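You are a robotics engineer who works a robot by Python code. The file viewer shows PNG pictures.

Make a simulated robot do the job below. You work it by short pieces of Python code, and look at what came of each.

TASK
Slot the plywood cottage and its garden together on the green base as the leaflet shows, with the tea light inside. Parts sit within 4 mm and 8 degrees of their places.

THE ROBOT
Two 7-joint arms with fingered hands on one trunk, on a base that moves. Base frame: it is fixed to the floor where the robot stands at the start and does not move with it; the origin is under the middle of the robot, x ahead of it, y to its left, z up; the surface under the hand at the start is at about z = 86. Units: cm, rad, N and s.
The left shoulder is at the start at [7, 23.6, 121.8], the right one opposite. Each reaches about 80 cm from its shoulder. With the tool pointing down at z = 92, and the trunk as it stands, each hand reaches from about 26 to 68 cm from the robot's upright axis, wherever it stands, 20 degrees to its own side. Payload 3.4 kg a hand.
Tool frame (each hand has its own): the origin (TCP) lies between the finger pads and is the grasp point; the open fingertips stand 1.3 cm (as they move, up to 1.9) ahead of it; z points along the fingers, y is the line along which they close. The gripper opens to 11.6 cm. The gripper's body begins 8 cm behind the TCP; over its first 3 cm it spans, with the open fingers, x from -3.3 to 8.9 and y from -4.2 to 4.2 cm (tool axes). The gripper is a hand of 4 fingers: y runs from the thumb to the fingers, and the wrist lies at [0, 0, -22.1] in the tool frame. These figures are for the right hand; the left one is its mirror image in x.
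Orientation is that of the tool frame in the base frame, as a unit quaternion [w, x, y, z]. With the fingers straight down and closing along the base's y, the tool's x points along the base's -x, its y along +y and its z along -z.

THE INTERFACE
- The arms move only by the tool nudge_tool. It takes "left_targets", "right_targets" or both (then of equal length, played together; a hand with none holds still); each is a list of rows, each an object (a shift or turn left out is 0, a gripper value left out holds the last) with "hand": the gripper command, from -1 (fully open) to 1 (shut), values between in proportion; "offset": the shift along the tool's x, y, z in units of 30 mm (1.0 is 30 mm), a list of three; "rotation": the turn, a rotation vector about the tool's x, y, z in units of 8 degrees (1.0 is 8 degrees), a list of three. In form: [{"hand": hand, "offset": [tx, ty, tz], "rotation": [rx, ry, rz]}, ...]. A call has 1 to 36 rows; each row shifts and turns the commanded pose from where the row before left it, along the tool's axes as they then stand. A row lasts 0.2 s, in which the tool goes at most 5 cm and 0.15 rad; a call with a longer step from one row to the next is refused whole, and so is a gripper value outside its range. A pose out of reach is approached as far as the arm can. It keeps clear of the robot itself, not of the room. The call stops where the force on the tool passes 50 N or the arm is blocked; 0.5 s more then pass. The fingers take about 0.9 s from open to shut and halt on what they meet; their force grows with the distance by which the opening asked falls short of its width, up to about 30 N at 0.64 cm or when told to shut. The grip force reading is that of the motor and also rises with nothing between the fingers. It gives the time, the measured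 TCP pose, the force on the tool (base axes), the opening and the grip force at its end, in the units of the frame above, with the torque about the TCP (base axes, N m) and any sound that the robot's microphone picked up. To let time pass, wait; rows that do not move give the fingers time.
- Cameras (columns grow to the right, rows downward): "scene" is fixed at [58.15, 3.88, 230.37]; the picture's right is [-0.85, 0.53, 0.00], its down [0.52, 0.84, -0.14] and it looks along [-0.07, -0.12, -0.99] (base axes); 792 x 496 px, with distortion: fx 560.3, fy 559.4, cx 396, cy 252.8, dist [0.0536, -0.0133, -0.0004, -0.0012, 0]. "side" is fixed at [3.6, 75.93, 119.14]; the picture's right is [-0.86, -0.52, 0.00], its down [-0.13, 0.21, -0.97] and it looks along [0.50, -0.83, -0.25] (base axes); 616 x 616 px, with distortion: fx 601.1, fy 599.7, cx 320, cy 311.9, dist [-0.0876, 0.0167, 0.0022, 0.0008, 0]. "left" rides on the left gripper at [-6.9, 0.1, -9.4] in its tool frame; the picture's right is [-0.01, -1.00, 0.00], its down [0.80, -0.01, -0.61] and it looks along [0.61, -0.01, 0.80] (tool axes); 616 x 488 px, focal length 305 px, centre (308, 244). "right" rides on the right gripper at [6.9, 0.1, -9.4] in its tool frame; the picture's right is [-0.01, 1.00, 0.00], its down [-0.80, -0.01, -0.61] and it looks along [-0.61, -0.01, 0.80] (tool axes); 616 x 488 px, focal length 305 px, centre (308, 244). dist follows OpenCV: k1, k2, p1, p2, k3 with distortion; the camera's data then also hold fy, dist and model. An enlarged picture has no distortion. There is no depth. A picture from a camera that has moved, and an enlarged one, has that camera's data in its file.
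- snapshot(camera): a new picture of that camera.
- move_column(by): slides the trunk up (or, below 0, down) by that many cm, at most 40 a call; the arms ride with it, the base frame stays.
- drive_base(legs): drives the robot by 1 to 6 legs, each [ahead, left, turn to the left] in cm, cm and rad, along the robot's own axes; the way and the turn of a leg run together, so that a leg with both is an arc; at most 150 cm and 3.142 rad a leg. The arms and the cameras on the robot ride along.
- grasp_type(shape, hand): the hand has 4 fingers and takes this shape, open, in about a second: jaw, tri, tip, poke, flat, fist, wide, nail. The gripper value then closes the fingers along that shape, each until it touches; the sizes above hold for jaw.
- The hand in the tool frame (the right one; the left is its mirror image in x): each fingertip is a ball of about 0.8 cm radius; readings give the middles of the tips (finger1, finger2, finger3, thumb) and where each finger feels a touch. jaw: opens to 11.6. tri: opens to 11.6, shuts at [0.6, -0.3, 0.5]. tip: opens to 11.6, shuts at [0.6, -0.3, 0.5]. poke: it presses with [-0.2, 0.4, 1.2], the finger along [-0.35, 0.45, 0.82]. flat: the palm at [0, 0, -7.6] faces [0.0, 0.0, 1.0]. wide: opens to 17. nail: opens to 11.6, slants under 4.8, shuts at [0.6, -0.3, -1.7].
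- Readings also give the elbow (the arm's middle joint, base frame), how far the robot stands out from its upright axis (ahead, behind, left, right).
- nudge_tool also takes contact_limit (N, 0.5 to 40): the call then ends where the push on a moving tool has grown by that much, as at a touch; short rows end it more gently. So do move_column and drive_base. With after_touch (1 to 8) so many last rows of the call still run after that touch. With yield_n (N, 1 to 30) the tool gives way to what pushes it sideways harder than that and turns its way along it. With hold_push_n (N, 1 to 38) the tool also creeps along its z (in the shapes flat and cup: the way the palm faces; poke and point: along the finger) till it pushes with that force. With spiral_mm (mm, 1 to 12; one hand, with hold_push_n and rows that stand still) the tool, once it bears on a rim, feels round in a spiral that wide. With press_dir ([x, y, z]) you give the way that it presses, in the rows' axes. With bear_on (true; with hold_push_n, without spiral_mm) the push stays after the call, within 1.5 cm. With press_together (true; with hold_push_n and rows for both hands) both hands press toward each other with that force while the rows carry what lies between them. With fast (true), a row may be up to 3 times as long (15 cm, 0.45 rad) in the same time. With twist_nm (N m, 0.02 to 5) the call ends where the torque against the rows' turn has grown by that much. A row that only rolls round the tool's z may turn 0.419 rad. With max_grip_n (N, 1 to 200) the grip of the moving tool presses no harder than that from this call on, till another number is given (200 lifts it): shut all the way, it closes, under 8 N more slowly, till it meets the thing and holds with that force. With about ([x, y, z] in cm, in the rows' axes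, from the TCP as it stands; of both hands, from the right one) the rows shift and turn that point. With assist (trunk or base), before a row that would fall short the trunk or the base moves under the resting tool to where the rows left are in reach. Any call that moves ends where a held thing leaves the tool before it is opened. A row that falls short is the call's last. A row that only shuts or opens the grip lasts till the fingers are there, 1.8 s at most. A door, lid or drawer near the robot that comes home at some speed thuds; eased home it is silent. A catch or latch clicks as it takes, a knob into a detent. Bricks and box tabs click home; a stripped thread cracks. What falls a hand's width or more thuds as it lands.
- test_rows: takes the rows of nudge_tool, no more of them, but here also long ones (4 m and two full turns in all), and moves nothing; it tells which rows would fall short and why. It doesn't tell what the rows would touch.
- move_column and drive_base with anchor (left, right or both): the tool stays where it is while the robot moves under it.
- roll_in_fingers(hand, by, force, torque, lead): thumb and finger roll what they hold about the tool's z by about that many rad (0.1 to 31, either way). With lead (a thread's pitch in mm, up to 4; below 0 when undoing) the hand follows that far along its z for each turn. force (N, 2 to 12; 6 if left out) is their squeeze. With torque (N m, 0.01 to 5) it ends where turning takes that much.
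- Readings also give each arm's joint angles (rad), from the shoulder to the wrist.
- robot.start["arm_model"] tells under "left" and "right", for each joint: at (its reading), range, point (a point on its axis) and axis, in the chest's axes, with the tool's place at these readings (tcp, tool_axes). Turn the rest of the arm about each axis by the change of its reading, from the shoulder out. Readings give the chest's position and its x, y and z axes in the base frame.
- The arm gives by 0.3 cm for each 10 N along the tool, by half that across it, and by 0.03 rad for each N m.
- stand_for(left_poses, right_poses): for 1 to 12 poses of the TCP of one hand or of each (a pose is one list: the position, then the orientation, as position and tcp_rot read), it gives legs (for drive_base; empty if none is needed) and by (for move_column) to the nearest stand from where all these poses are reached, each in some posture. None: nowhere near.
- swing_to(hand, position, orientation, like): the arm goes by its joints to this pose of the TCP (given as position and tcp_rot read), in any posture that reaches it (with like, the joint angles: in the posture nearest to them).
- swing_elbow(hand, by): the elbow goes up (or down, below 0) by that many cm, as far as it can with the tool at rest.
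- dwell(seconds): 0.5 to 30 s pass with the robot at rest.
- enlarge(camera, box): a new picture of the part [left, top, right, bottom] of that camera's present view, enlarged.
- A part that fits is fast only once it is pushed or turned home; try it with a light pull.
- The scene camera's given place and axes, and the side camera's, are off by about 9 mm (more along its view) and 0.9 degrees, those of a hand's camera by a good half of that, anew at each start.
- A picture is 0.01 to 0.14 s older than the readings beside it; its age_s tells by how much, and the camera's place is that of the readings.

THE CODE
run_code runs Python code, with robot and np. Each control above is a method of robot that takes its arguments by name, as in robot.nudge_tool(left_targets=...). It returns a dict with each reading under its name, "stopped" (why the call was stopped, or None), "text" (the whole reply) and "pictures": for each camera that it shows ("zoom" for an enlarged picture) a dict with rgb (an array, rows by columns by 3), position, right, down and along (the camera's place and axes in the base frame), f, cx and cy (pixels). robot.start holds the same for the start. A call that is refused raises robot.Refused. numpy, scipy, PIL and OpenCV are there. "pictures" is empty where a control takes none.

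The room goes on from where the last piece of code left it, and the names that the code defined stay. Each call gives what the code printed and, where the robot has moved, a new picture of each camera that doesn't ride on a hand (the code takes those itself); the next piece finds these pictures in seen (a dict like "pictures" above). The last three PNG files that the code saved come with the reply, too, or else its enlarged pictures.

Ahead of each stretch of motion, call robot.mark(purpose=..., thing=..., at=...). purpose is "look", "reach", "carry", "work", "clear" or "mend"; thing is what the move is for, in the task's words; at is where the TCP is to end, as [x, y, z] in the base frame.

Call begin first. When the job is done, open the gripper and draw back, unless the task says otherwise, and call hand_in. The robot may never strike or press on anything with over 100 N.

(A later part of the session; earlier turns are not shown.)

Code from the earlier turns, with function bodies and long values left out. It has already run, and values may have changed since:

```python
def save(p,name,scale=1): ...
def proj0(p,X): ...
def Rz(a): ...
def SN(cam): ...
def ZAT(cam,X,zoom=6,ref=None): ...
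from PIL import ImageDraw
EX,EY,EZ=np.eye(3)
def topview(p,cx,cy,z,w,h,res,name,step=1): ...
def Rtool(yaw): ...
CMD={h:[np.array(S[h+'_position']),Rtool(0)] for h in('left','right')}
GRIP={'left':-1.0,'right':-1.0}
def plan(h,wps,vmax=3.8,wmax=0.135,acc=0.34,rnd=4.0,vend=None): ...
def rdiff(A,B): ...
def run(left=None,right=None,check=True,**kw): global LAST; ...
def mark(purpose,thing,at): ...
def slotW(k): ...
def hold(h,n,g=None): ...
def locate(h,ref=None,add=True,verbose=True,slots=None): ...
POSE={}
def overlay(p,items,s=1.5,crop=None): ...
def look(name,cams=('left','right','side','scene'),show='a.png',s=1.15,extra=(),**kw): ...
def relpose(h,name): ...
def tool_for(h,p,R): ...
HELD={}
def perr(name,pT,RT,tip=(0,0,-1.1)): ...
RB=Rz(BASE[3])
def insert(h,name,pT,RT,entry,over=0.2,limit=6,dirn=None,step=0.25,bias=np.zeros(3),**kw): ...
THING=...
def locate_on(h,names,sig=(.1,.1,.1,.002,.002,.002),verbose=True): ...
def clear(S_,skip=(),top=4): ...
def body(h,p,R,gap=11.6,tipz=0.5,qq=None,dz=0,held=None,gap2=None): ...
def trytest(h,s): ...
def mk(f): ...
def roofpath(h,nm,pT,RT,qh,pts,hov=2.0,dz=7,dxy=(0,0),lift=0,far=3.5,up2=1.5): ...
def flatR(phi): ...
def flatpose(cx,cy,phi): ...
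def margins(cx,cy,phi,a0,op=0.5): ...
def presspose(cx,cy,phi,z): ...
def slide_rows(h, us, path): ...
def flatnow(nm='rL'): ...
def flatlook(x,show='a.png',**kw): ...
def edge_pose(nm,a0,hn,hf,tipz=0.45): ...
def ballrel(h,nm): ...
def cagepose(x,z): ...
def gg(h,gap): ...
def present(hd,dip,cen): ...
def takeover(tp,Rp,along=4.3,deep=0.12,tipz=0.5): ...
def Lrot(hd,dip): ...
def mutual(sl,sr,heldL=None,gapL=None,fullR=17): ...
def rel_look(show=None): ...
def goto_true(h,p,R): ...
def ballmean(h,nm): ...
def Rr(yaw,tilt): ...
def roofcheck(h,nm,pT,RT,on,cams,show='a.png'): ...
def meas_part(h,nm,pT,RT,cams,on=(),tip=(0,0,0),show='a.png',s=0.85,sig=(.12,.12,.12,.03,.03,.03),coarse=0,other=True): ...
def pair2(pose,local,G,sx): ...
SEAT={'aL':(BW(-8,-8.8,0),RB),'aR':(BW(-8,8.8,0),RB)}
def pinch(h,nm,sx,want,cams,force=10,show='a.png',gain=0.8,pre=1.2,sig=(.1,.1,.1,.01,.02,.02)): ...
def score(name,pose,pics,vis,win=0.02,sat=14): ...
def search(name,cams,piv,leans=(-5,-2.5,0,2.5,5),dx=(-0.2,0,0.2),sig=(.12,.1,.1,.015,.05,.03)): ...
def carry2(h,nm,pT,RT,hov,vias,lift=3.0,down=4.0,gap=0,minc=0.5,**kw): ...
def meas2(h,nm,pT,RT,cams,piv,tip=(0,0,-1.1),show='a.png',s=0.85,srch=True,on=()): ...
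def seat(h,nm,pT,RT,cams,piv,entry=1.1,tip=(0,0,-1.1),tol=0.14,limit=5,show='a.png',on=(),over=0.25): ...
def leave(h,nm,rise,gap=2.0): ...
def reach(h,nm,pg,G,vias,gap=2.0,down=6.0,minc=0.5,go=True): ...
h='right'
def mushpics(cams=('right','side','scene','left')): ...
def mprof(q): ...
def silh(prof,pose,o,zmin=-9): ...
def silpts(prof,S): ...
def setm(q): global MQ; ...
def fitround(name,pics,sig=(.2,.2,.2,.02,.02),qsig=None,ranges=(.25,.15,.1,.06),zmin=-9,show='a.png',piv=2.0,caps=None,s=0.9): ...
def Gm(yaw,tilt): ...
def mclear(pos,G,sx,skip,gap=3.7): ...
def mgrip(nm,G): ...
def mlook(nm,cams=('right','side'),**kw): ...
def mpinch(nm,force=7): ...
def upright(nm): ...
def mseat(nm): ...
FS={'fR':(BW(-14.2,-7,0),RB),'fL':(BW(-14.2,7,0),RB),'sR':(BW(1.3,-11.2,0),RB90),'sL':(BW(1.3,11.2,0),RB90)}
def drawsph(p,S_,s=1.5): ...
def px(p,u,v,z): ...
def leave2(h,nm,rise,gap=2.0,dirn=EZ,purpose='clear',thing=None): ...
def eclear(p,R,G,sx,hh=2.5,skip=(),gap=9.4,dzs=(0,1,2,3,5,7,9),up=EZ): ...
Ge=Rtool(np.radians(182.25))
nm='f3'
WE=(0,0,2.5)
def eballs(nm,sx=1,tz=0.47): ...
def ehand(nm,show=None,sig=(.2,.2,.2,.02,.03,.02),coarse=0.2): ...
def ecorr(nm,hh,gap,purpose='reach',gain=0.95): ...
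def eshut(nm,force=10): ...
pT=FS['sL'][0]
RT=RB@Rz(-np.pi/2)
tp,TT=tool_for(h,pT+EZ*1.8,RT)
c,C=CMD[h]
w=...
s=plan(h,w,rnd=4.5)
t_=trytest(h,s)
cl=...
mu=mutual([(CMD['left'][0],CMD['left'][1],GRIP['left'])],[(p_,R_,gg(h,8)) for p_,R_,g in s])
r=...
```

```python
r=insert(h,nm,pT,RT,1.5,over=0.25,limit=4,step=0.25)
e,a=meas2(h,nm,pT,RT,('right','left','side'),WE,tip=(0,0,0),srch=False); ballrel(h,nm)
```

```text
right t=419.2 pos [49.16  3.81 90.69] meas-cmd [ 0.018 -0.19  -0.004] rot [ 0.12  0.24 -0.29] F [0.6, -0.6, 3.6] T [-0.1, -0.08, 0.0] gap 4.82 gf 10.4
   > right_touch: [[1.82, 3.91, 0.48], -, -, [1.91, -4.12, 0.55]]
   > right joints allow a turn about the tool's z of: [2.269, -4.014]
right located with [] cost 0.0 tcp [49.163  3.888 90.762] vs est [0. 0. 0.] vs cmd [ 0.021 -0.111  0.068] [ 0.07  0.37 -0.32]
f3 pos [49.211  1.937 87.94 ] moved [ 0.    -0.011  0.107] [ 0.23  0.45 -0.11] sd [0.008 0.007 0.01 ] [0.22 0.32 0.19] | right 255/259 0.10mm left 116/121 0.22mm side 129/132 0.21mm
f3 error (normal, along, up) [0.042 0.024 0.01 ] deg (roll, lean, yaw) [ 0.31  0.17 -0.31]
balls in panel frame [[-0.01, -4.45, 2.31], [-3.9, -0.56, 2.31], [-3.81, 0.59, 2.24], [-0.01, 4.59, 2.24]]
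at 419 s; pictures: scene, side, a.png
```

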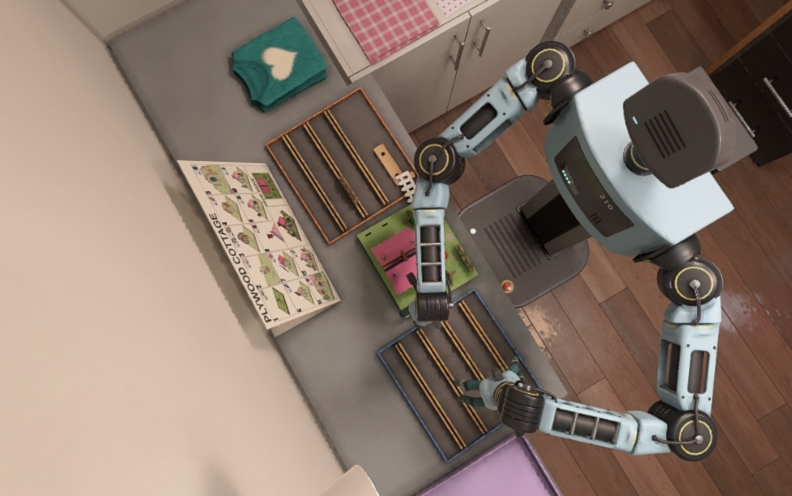

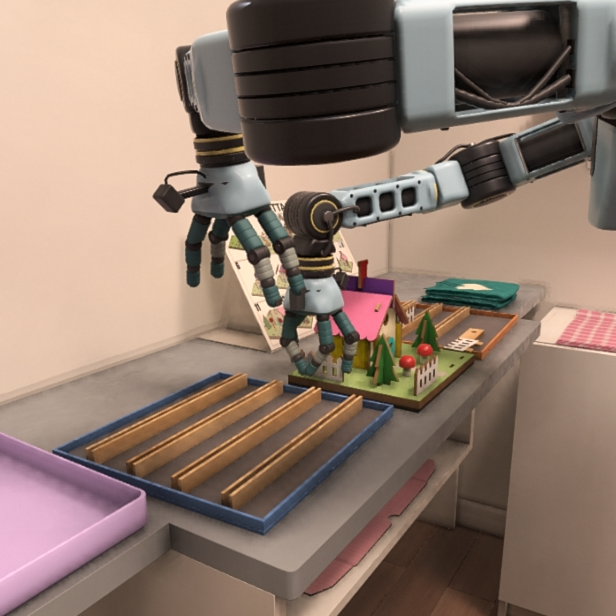

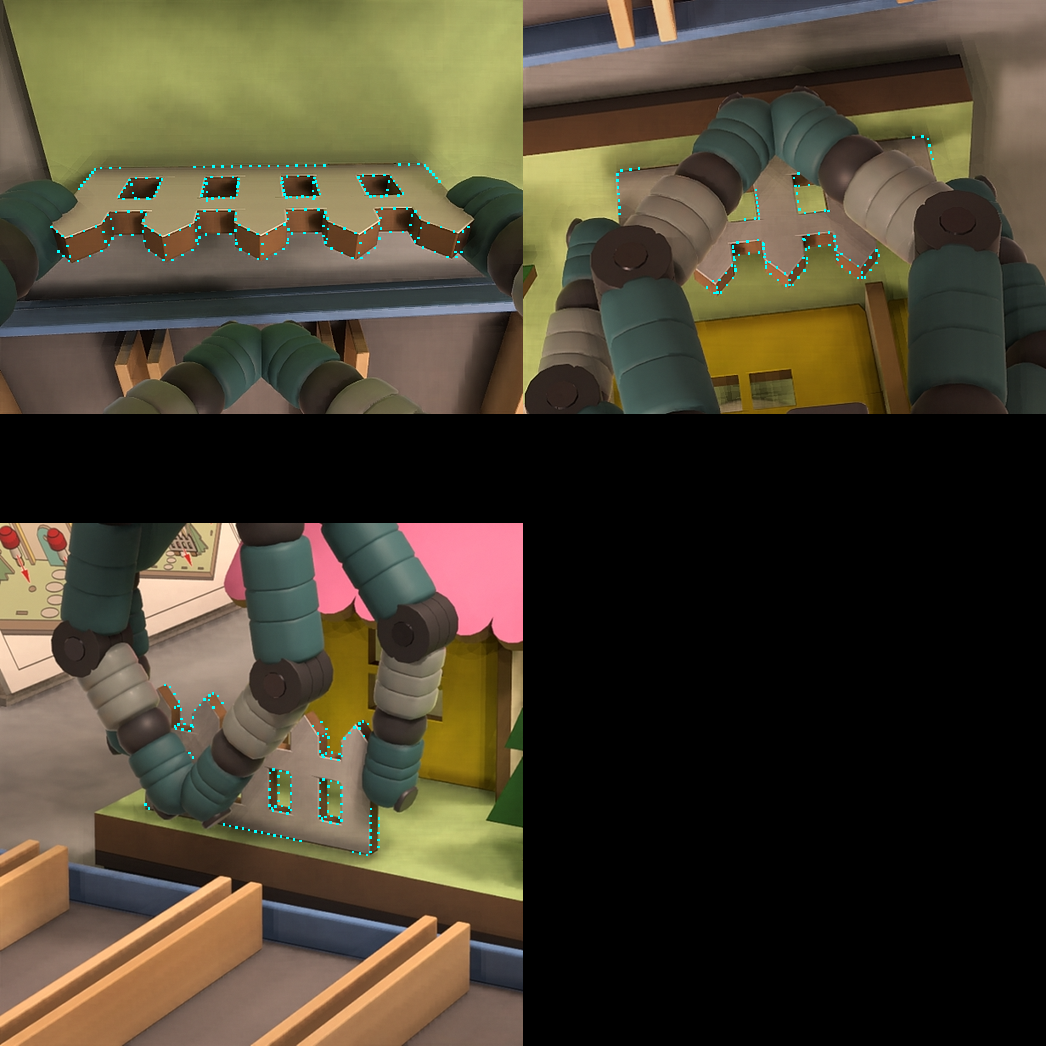

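```python
r=leave2(h,nm,4.0,gap=9.6)
if r is not None:
    locate(h,add=False); locate('left',add=False); look(nm,show='a.png',s=0.85,sig=(.1,.1,.05,.02,.03,.02),coarse=0,ranges=(.12,.08,.05)); perr(nm,*SEAT[nm],tip=(0,0,0))
```

```text
right t=421.2 pos [49.15  3.83 90.66] meas-cmd [-0.013 -0.058 -0.03 ] rot [ 0.2   0.32 -0.29] F [0.9, 0.2, 0.2] T [-0.01, 0.0, 0.02] gap 9.6 gf 0.0
   > left_mean force: [-0.19, 0.11, -0.01]
   > right_mean force: [0.07, -0.2, 0.34]
   > right joints allow a turn about the tool's z of: [2.269, -4.014]
tip gaps [9.51 9.49] 
right t=422.7 pos [49.14  3.9  94.52] meas-cmd [-0.023  0.012 -0.17 ] rot [ 0.2   0.32 -0.29] F [0.7, 0.3, 0.6] T [0.0, 0.02, 0.0] gap 9.55 gf 0.1
   > right joints allow a turn about the tool's z of: [1.92, -4.014]
right located with [] cost 0.0 tcp [49.219  3.915 94.518] vs est [0. 0. 0.] vs cmd [ 0.055  0.026 -0.172] [ 0.08  0.46 -0.37]
left located with ['fRo', 'fRi'] cost 0.2 tcp [ 46.003  23.969 106.812] vs est [ 0.028  0.008 -0.021] vs cmd [ 0.003 -0.031 -0.188] [-0.04  0.09  0.06]
f3 pos [49.203  1.987 87.968] moved [-0.05  -0.001  0.028] [-0.27 -0.   -0.04] sd [0.009 0.007 0.01 ] [0.2  0.31 0.16] | left 315/322 0.23mm right 268/273 0.12mm side 267/276 0.09mm
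f3 error (normal, along, up) [-0.007  0.017  0.038] deg (roll, lean, yaw) [ 0.04  0.17 -0.34]
at 423 s; pictures: scene, side, a.png
```

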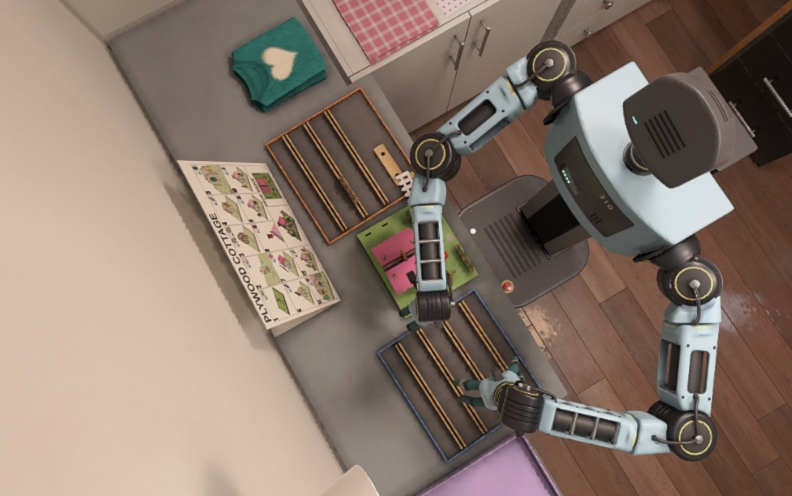

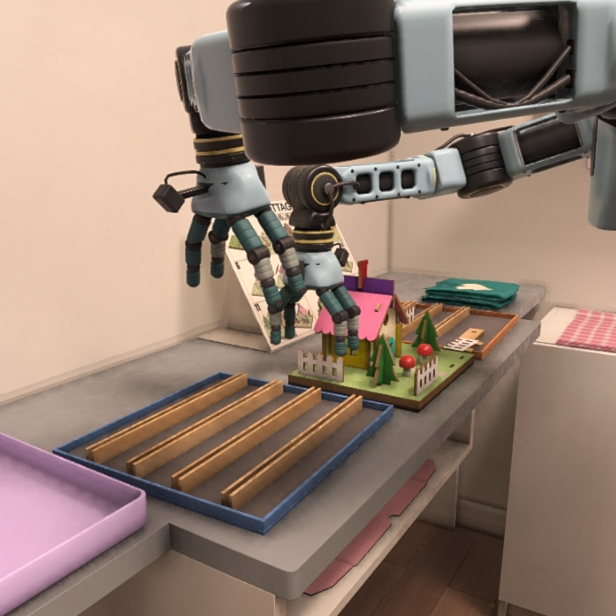

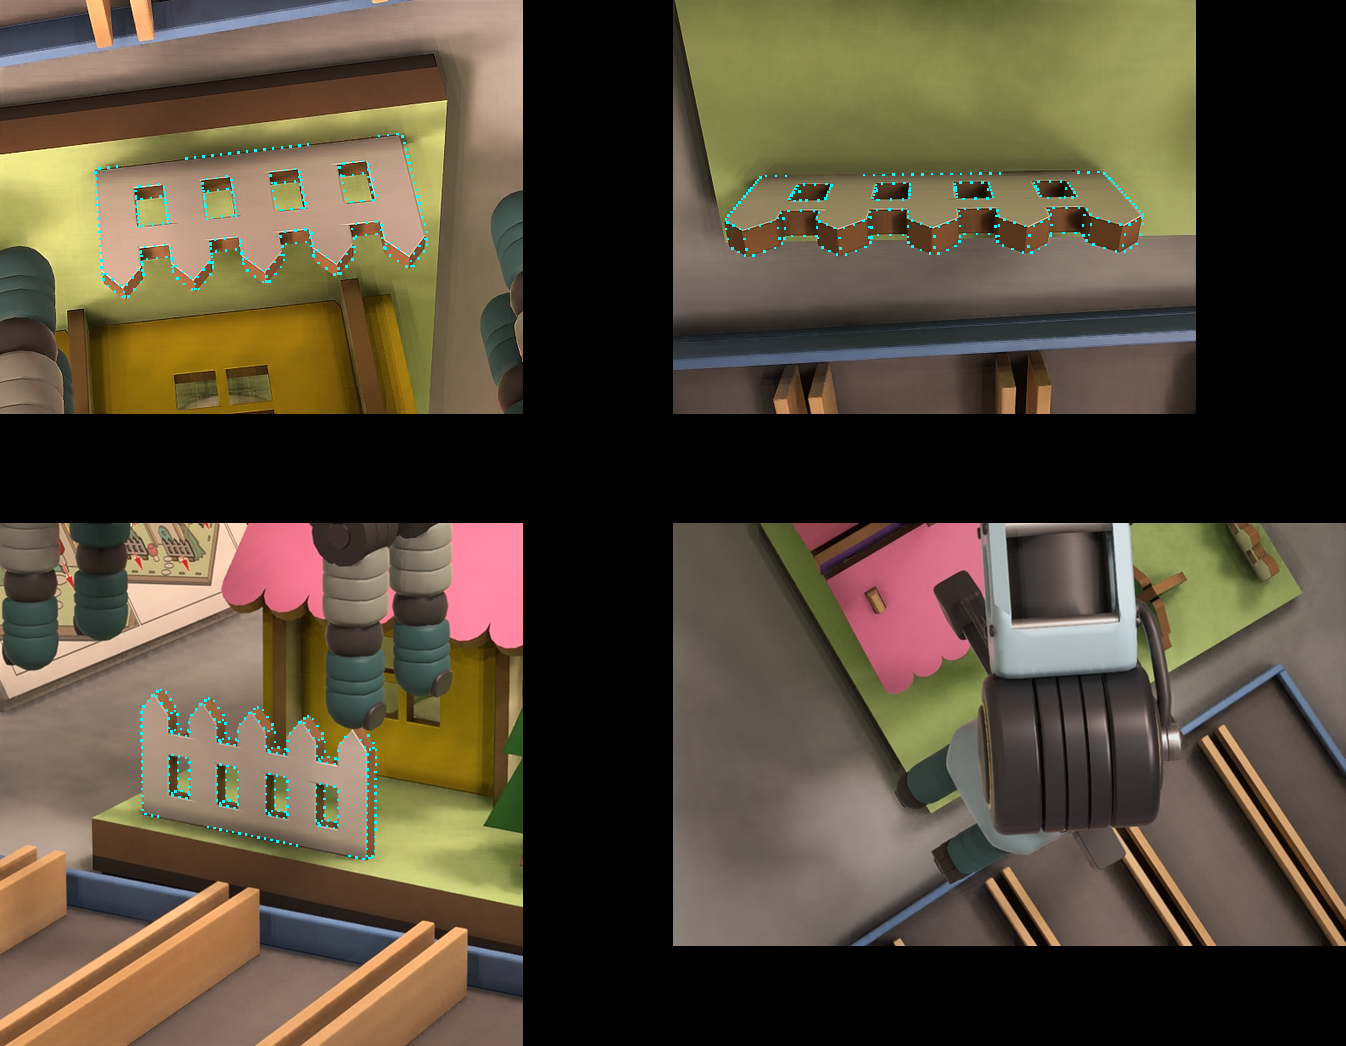

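```python
nm='f1'; pg=pair2(POSE[nm],WE,Ge,1)+np.array([0.28,0.1,0.45]); print(pg)
vias=[((49.3,4.2,105),Rtool(np.radians(95))),(50,-4,109.5),(50,-15,109),(49,-30,100)]
w=[(np.array(v[0],float),v[1],None) if len(v)==2 else (np.array(v,float),None,None) for v in vias]+[(pg+EZ*4,Ge,gg(h,9.6)),(pg+EZ*0.3,Ge,gg(h,9.5)),(pg,Ge,gg(h,9.5))]
s=plan(h,w,rnd=4.0); t_=trytest(h,s); print(t_[:200])
cl=sorted((clear(body(h,p_,R_,9.6,0.5),skip=(nm,'railR1','f3'))[0],i) for i,(p_,R_,g) in enumerate(s)); print(len(s),cl[:4])
if 'every row' in t_ and cl[0][0][0]>1.9:
    mark('reach',THING[nm],pg); r=run(**{h:s}); b=ehand(nm,show='a.png',coarse=0.3)
```

```text
[ 48.518 -32.817  91.027]
every row is in reach
right fingertips at the last pose, as now bent (base frame): [[50.4, -38.4, 90.1], [46.6, -38.4, 90.1], [46.3, -27.3, 90.2], [50.1, -27.2, 90.2]]
19 [((2.11, 'railR2', 'distal'), 18), ((2.39, 'railR2', 'distal'), 17), ((2.42, 'chim', 'cam'), 0), ((3.34, 'railR2', 'distal'), 16)]
right t=427.5 pos [ 48.35 -33.05  90.66] meas-cmd [-0.168 -0.233 -0.367] rot [ 0.22  0.23 -0.19] F [0.3, 0.4, -0.7] T [-0.03, -0.04, -0.01] gap 9.53 gf 0.1
   > right joints allow a turn about the tool's z of: [4.014, -1.92]
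f1 pos [ 50.236 -32.807  87.599] moved [ 0.102  0.029 -0.058] [0.02 0.3  0.02] sd [0.014 0.008 0.027] [0.35 0.47 0.21] | right 243/245 0.03mm
ball line [[0.07, -4.7, 2.58], [0.09, 4.69, 2.61]]
at 428 s; pictures: scene, side, a.png
```

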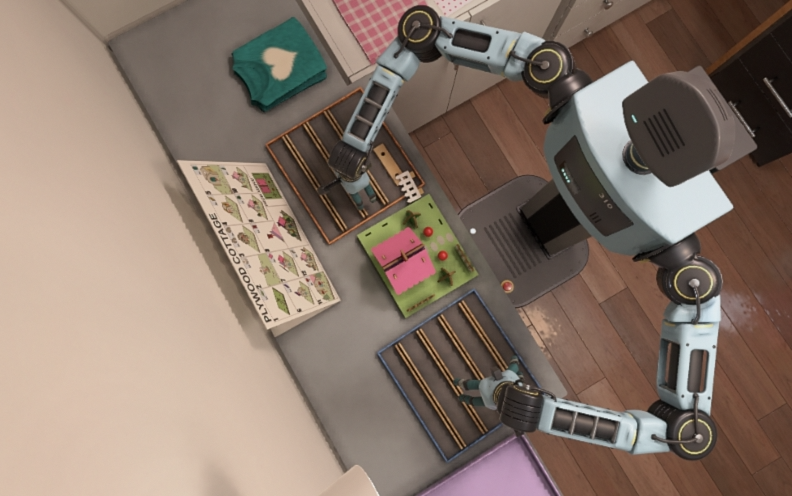

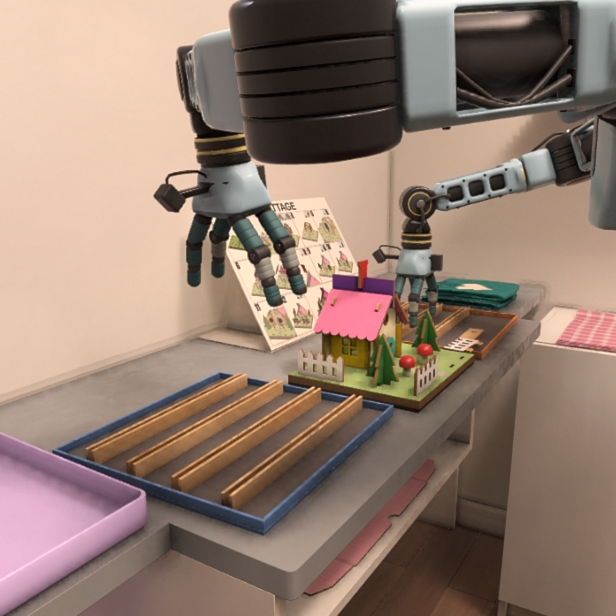

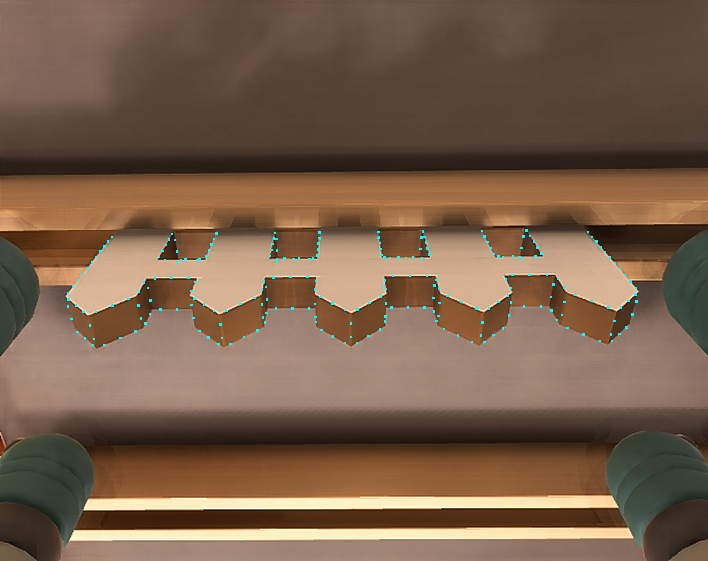

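```python
def eshut(nm,force=10,n=14):
    r=run(**{h:hold(h,n,1.0)},max_grip_n=force)
    for _ in range(3):
        if r[h+'_gripper_force']<0.85*force or h+'_touch' not in r: r=run(**{h:hold(h,1,1.0)})
    print(r[h+'_fingertips']); ehand(nm,show='c.png',coarse=0); HELD[h]=relpose(h,nm); ballrel(h,nm); return r
r=eshut(nm)
pT=FS['sR'][0]; RT=RB@Rz(np.pi/2); SEAT[nm]=(pT,RT)
tp,TT=tool_for(h,pT+EZ*1.8,RT); print(tp,TT.round(2)); c,C=CMD[h]
w=[(c+EZ*4.5,C,None),(np.array([49.5,-29.5,97]),None,None),(tp+EZ*3.5+np.array([0,-0.5,0]),TT,None),(tp+EZ*0.25,TT,None),(tp,TT,None)]
s=plan(h,w,rnd=2.5); t_=trytest(h,s); print(t_[:400])
for i,(p_,R_,g) in enumerate(s): print(i,p_.round(1),clear(body(h,p_,R_,7.6,0.5,held=nm,gap2=0),skip=(nm,),top=2))
```

```text
right t=431.6 pos [ 48.38 -33.01  90.69] meas-cmd [-0.138 -0.193 -0.337] rot [ 0.22  0.23 -0.19] F [-0.5, 0.0, 0.3] T [-0.01, -0.01, 0.01] gap 4.84 gf 7.6
   > left_mean force: [0.08, -0.04, 0.03]
   > right_mean force: [-0.02, 0.08, 0.0]
   > right_touch: [[1.89, 4.03, 0.42], -, -, [1.81, -3.9, 0.38]]
   > right joints allow a turn about the tool's z of: [4.014, -1.92]
right t=432.3 pos [ 48.38 -33.01  90.69] meas-cmd [-0.138 -0.193 -0.337] rot [ 0.22  0.23 -0.19] F [-0.5, -0.1, -0.1] T [0.03, -0.02, 0.0] gap 4.71 gf 9.7
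   > left_mean force: [-0.17, 0.1, 0.15]
   > right_mean force: [0.23, -0.16, -0.16]
   > right_touch: [[1.97, 4.09, 0.55], -, -, [1.9, -3.86, 0.47]]
   > right joints allow a turn about the tool's z of: [4.014, -1.92]
[[1.91, 4.6, 0.52], [-1.89, 0.45, 0.57], [-1.79, -0.62, 0.47], [1.9, -4.38, 0.5]]
f1 pos [ 50.267 -32.901  87.623] moved [ 0.014 -0.098  0.024] [ 0.13 -0.55 -0.09] sd [0.016 0.009 0.033] [0.37 0.53 0.25] | right 217/222 0.06mm
ball line [[0.1, -4.57, 2.59], [0.11, 4.83, 2.59]]
balls in panel frame [[0.11, -4.47, 2.54], [-3.69, -0.31, 2.54], [-3.58, 0.76, 2.64], [0.11, 4.51, 2.56]]
[ 49.014 -22.21   92.815] [[ 0.    1.   -0.  ]
 [ 1.   -0.   -0.01]
 [-0.01 -0.   -1.  ]]
every row is in reach
right fingertips at the last pose, as now bent (base frame): [[53.5, -20.4, 92.0], [49.4, -24.2, 92.0], [48.3, -24.2, 92.1], [44.5, -20.4, 92.0]]
0 [ 48.5 -32.8  91.6] [(-0.65, 'railR1', 'held'), (0.45, 'trayR', 'held')]
1 [ 48.5 -32.8  93.4] [(1.13, 'railR1', 'held'), (2.23, 'trayR', 'held')]
2 [ 48.7 -32.3  95.4] [(3.14, 'railR1', 'held'), (4.24, 'trayR', 'held')]
3 [ 48.8 -31.7  95.9] [(3.66, 'railR1', 'held'), (4.76, 'trayR', 'held')]
4 [ 49.1 -31.   96.3] [(4.06, 'railR1', 'held'), (5.15, 'trayR', 'held')]
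5 [ 49.2 -30.2  96.6] [(4.36, 'railR1', 'held'), (5.43, 'trayR', 'held')]
6 [ 49.4 -29.4  96.8] [(4.57, 'railR1', 'held'), (5.51, 'railR0', 'held')]
7 [ 49.4 -28.5  96.8] [(4.67, 'railR1', 'held'), (5.39, 'railR0', 'held')]
8 [ 49.4 -27.6  96.8] [(4.64, 'railR1', 'held'), (5.25, 'railR0', 'held')]
9 [ 49.3 -26.7  96.7] [(4.54, 'railR1', 'held'), (5.12, 'railR0', 'held')]
10 [ 49.2 -25.9  96.6] [(4.43, 'railR1', 'held'), (5.03, 'railR0', 'held')]
11 [ 49.2 -25.   96.5] [(4.38, 'railR1', 'held'), (4.96, 'railR0', 'held')]
12 [ 49.1 -24.1  96.4] [(4.56, 'chim', 'cam'), (4.6, 'railR1', 'held')]
13 [ 49.1 -23.4  96.2] [(3.58, 'chim', 'cam'), (4.47, 'bL', 'distal')]
14 [ 49.  -23.   95.9] [(2.93, 'chim', 'cam'), (4.15, 'bL', 'distal')]
15 [ 49.  -22.4  94.2] [(2.06, 'chim', 'cam'), (2.51, 'base', 'held')]
16 [ 49.  -22.2  93.2] [(1.45, 'base', 'held'), (1.9, 'chim', 'cam')]
17 [ 49.  -22.2  92.8] [(1.09, 'base', 'held'), (1.93, 'chim', 'cam')]
at 432 s; pictures: scene, side, c.png
```

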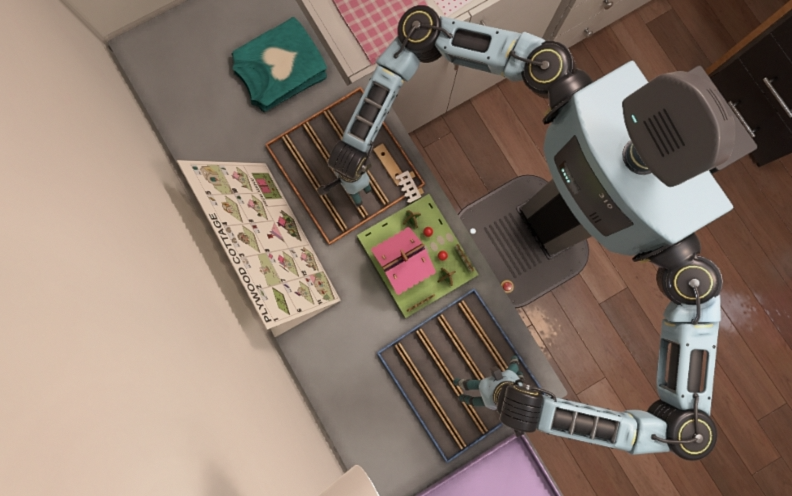

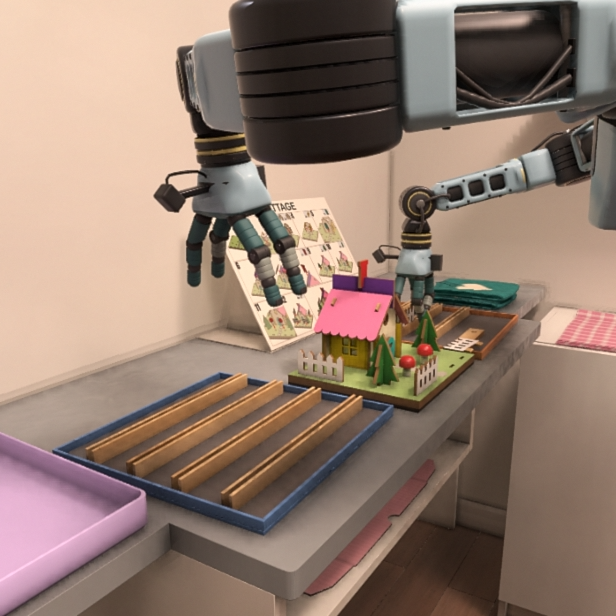

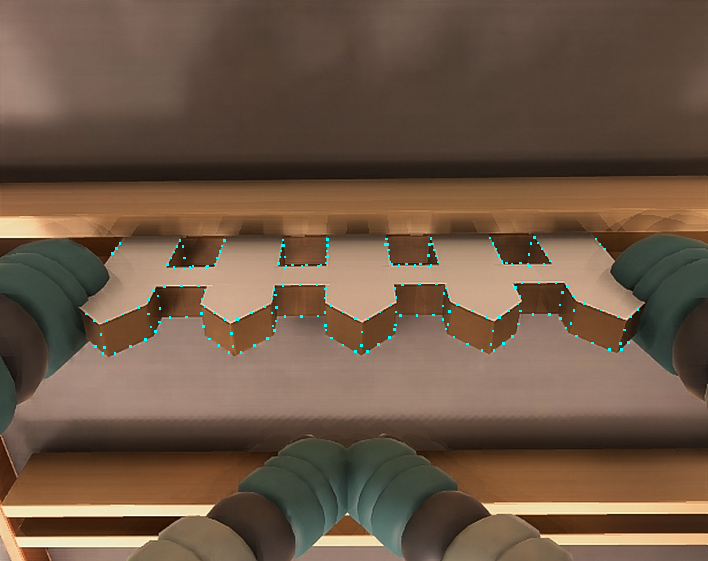

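```python
mark('carry',THING[nm],tp); r=run(**{h:s}); old=HELD[h]
e,a=meas2(h,nm,pT,RT,('right','scene'),WE,srch=False,on=('bL','aL')); print('in-hand change',rdiff(HELD[h][1],old[1]).round(2)); ballrel(h,nm)
pz=ZAT('right',pT+EZ*0.8,zoom=2); I=overlay(pz,[nm],1.8); D=ImageDraw.Draw(I)
for k in('sRf','sRb'):
    q=slotW(k); P=np.array([q+RB@np.array([sx*0.825,sy*0.27,0]) for sx,sy in((1,1),(1,-1),(-1,-1),(-1,1),(1,1))]); D.line([tuple(u) for u in proj0(pz,P)*1.8],fill=(255,0,0),width=1)
I.save('b.png')
```

```text
right t=436.4 pos [ 49.05 -22.25  92.57] meas-cmd [ 0.036 -0.04  -0.245] rot [ 0.34  0.31 -0.17] F [0.2, -0.2, 0.2] T [0.02, 0.03, -0.01] gap 4.71 gf 10.0
   > right_touch: [[1.93, 4.17, 0.5], -, -, [1.88, -3.95, 0.49]]
   > right joints allow a turn about the tool's z of: [5.411, -0.698]
right located with [] cost 0.0 tcp [ 48.937 -22.144  92.683] vs est [0. 0. 0.] vs cmd [-0.078  0.066 -0.132] [ 0.37  0.31 -0.21]
right on parts: moved [-0.07  -0.058  0.053] [-0.01  0.02  0.02] n [68, 67] cost 6.0 tcp [ 48.866 -22.202  92.736] vs cmd [-0.148  0.008 -0.079]
f1 pos [ 48.986 -20.375  89.646] moved [ 0.006  0.006 -0.016] [ 0.09 -0.47 -0.03] sd [0.011 0.009 0.031] [0.33 0.27 0.19] | right 273/275 0.05mm scene 69/90 0.10mm
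f1 error (normal, along, up) [0.061 0.176 1.716] deg (roll, lean, yaw) [ 0.42 -0.83 -0.22]
in-hand change [0.09 0.47 0.03]
balls in panel frame [[0.11, -4.47, 2.56], [-3.68, -0.32, 2.58], [-3.58, 0.75, 2.68], [0.11, 4.51, 2.57]]
at 436 s; pictures: scene, side, a.png, b.png
```

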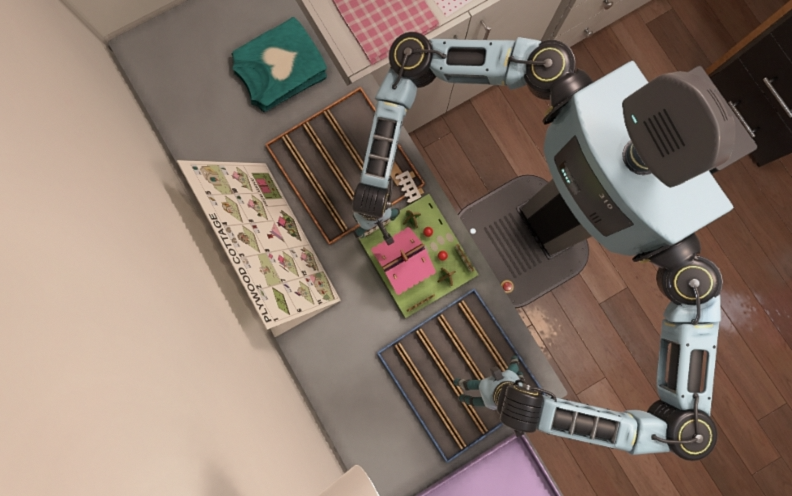

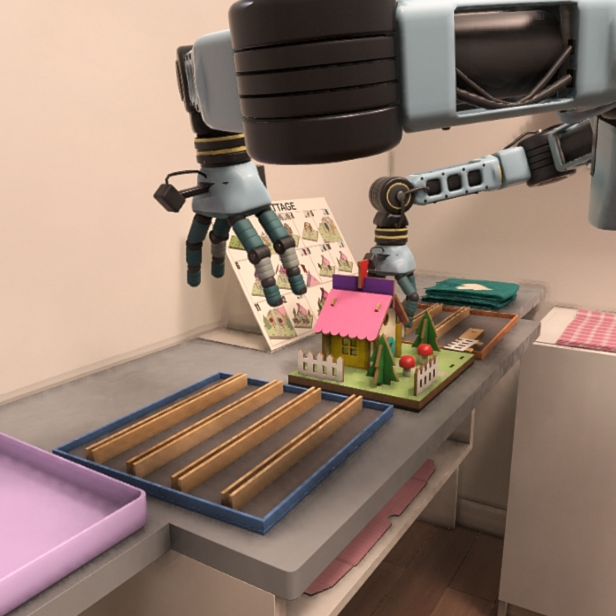

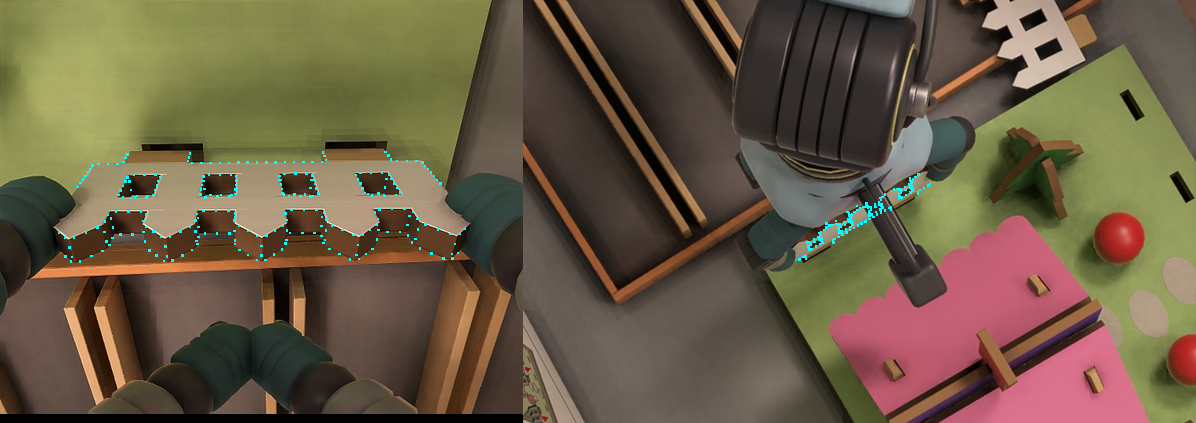

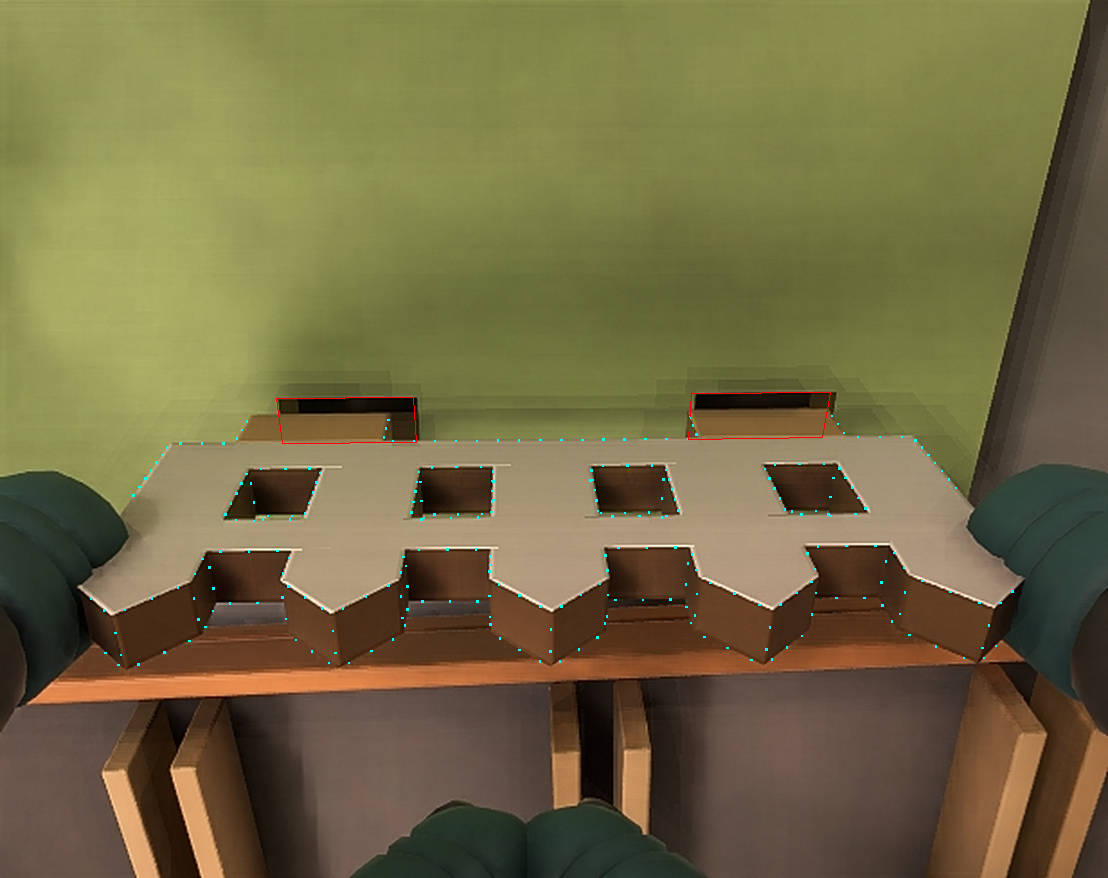

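```python
r=seat(h,nm,pT,RT,('right',),WE,limit=4,on=('bL','aL')); ballrel(h,nm)
```

```text
right t=437.5 pos [ 49.05 -22.32  92.29] meas-cmd [-0.116 -0.11  -0.185] rot [ 0.44  0.32 -0.56] F [0.4, -0.1, -0.4] T [0.0, -0.03, -0.02] gap 4.71 gf 9.7
   > right_touch: [[1.92, 4.1, 0.54], -, -, [1.87, -3.85, 0.52]]
   > right joints allow a turn about the tool's z of: [5.411, -0.698]
right located with [] cost 0.0 tcp [ 48.974 -22.144  92.268] vs est [0. 0. 0.] vs cmd [-0.192  0.067 -0.207] [ 0.46  0.27 -0.52]
right on parts: moved [-0.008 -0.045  0.009] [-0.01  0.    0.01] n [66, 50] cost 4.0 tcp [ 48.966 -22.189  92.277] vs cmd [-0.2    0.021 -0.198]
f1 pos [ 49.113 -20.396  89.172] moved [ 0.007 -0.001  0.007] [ 0.11  0.01 -0.04] sd [0.013 0.009 0.032] [0.34 0.33 0.22] | right 274/276 0.05mm
f1 error (normal, along, up) [0.025 0.042 1.242] deg (roll, lean, yaw) [ 0.04 -0.08 -0.36]
right t=439.6 pos [ 49.07 -22.21  90.87] meas-cmd [-0.146  0.021 -0.115] rot [ 0.59  0.3  -0.27] F [-0.1, -0.3, 3.8] T [0.02, 0.07, 0.02] gap 4.71 gf 9.6
   > right_touch: [[1.89, 4.06, 0.5], -, -, [1.86, -3.91, 0.53]]
   > right joints allow a turn about the tool's z of: [5.76, -0.698]
right located with [] cost 0.0 tcp [ 49.083 -22.086  90.921] vs est [0. 0. 0.] vs cmd [-0.133  0.145 -0.064] [ 0.64  0.28 -0.29]
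right on parts: moved [-0.062 -0.062  0.076] [-0.    0.02  0.02] n [51, 39] cost 5.7 tcp [ 49.022 -22.147  90.997] vs cmd [-0.195  0.084  0.012]
f1 pos [ 49.147 -20.411  87.952] moved [-0.032  0.002  0.057] [0.04 1.24 0.  ] sd [0.014 0.009 0.032] [0.38 0.33 0.22] | right 256/264 0.05mm
f1 error (normal, along, up) [0.009 0.007 0.023] deg (roll, lean, yaw) [0.07 1.05 0.25]
balls in panel frame [[0.12, -4.47, 2.51], [-3.68, -0.32, 2.44], [-3.58, 0.75, 2.54], [0.11, 4.51, 2.5]]
at 440 s; pictures: scene, side, a.png
```

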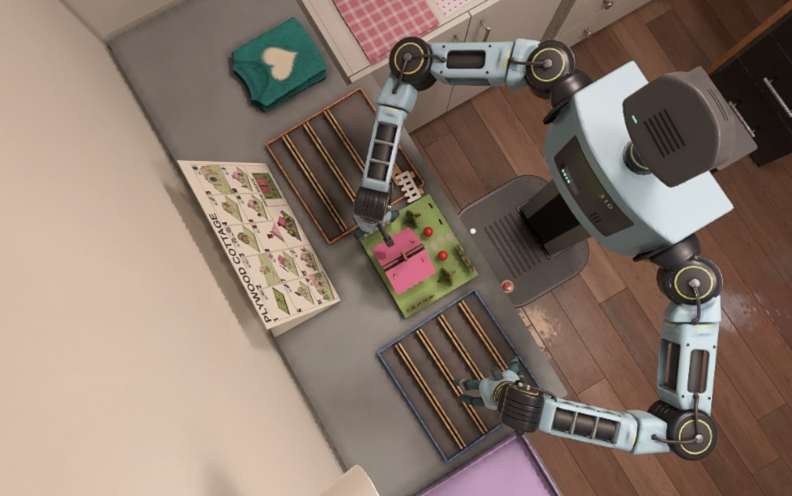

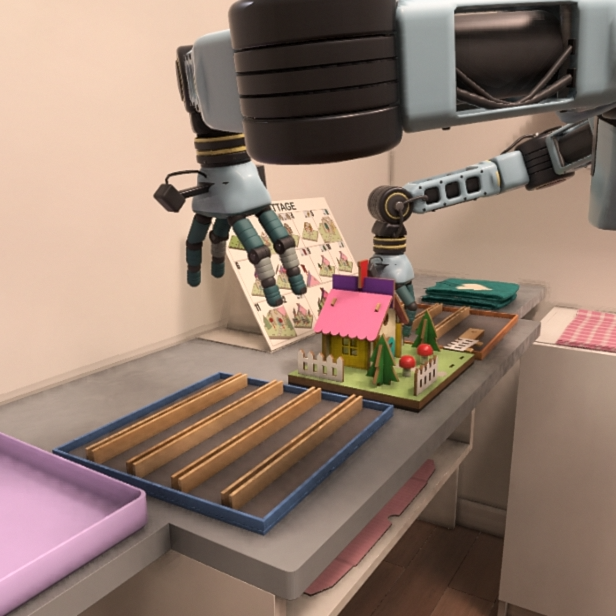

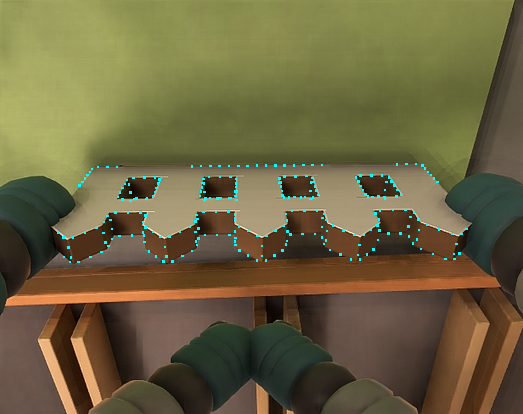

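```python
r=leave2(h,nm,4.0,gap=9.6)
if r is not None:
    locate(h,add=False); locate_on(h,['bL','aL']); look(nm,cams=('right','scene'),show='a.png',s=1.0,sig=(.1,.1,.05,.02,.03,.02),coarse=0,ranges=(.12,.08,.05)); perr(nm,*SEAT[nm],tip=(0,0,0))
    locate('left',add=False); look('f2',cams=('side','scene','left'),sig=(.1,.1,.1,.02,.02,.02),coarse=0,ranges=(.12,.08,.05),show=None); print(POSE['f2'][1].round(3))
```

```text
right t=441.2 pos [ 49.16 -22.27  90.67] meas-cmd [ 0.138 -0.123 -0.251] rot [ 0.43  0.46 -0.44] F [1.1, 0.1, -0.1] T [-0.03, -0.01, -0.01] gap 9.43 gf 0.1
   > left_mean force: [-0.29, -0.33, 0.05]
   > right_mean force: [-0.17, 0.0, 1.03]
   > right joints allow a turn about the tool's z of: [5.76, -0.698]
tip gaps [9.76 9.66] 
right t=442.6 pos [ 49.24 -22.31  94.68] meas-cmd [ 0.218 -0.163 -0.241] rot [ 0.67  0.38 -0.27] F [0.2, -0.1, 0.5] T [0.01, 0.0, -0.05] gap 9.43 gf 0.1
   > right joints allow a turn about the tool's z of: [5.411, -0.698]
right located with [] cost 0.0 tcp [ 49.117 -22.195  94.701] vs est [0. 0. 0.] vs cmd [ 0.095 -0.047 -0.22 ] [ 0.65  0.36 -0.29]
right on parts: moved [-0.072 -0.067 -0.01 ] [-0.06  0.01 -0.01] n [77, 91] cost 4.6 tcp [ 49.044 -22.262  94.691] vs cmd [ 0.023 -0.114 -0.23 ]
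f1 pos [ 49.146 -20.407  87.936] moved [-0.02  -0.003 -0.016] [ 0.16 -0.96 -0.12] sd [0.01  0.009 0.032] [0.38 0.29 0.18] | right 276/277 0.05mm scene 142/167 0.20mm
f1 error (normal, along, up) [0.013 0.008 0.006] deg (roll, lean, yaw) [0.24 0.09 0.13]
left located with ['fRo', 'fRi'] cost 1.0 tcp [ 46.043  23.935 106.865] vs est [-0.065  0.039 -0.031] vs cmd [ 0.043 -0.065 -0.135] [0.01 0.09 0.03]
f2 pos [ 34.294 -25.904  87.863] moved [-0.021  0.004 -0.027] [-0.03  0.26  0.04] sd [0.008 0.015 0.008] [0.19 0.3  0.12] | side 222/225 0.11mm scene 219/292 0.19mm left 129/134 0.08mm
[[ 0.002  0.067  0.998]
 [ 0.01   0.998 -0.067]
 [-1.     0.01   0.001]]
at 443 s; pictures: scene, side, a.png
```

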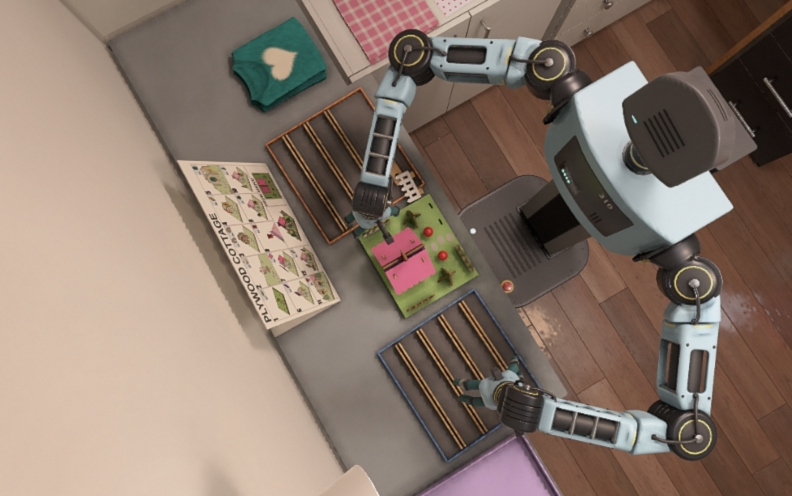

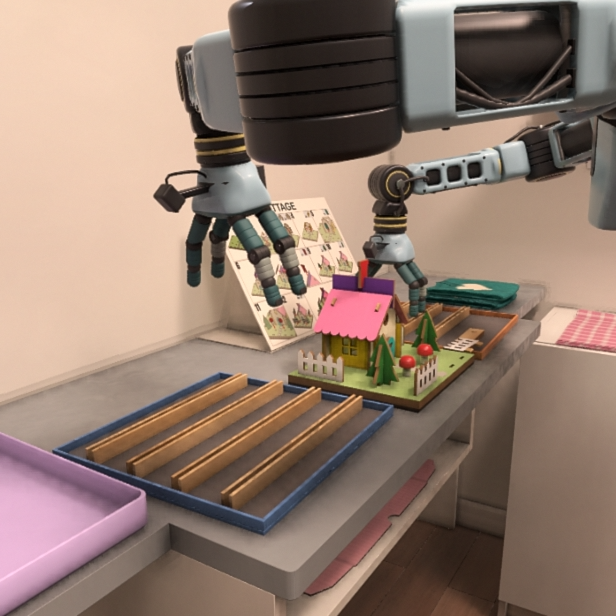

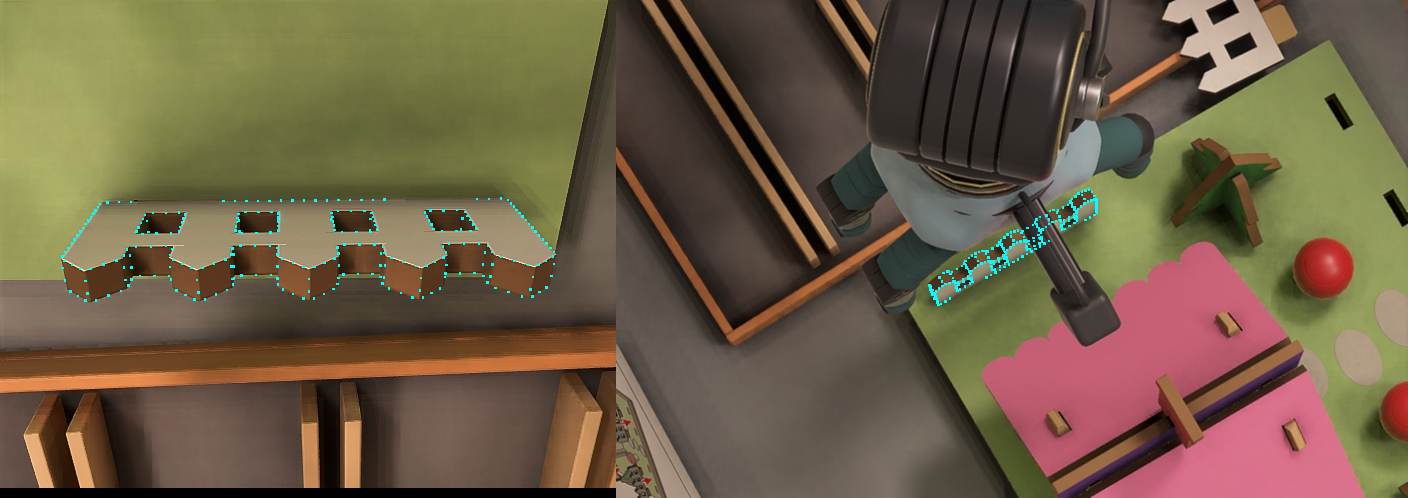

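```python
pz=ZAT('scene',np.array([37.5,-30,87.6]),zoom=6)
topview(pz,37.5,-31,87.62,22,16,55,'a.png')
ps_=ZAT('side',np.array([36,-28,87.6])); topview(ps_,37.5,-31,87.62,22,16,55,'b.png')
print(POSE['f2'])
```

```text
(array([ 34.294, -25.904,  87.863]), array([[ 0.002,  0.067,  0.998],
       [ 0.01 ,  0.998, -0.067],
       [-1.   ,  0.01 ,  0.001]]))
at 443 s; pictures: a.png, b.png
```

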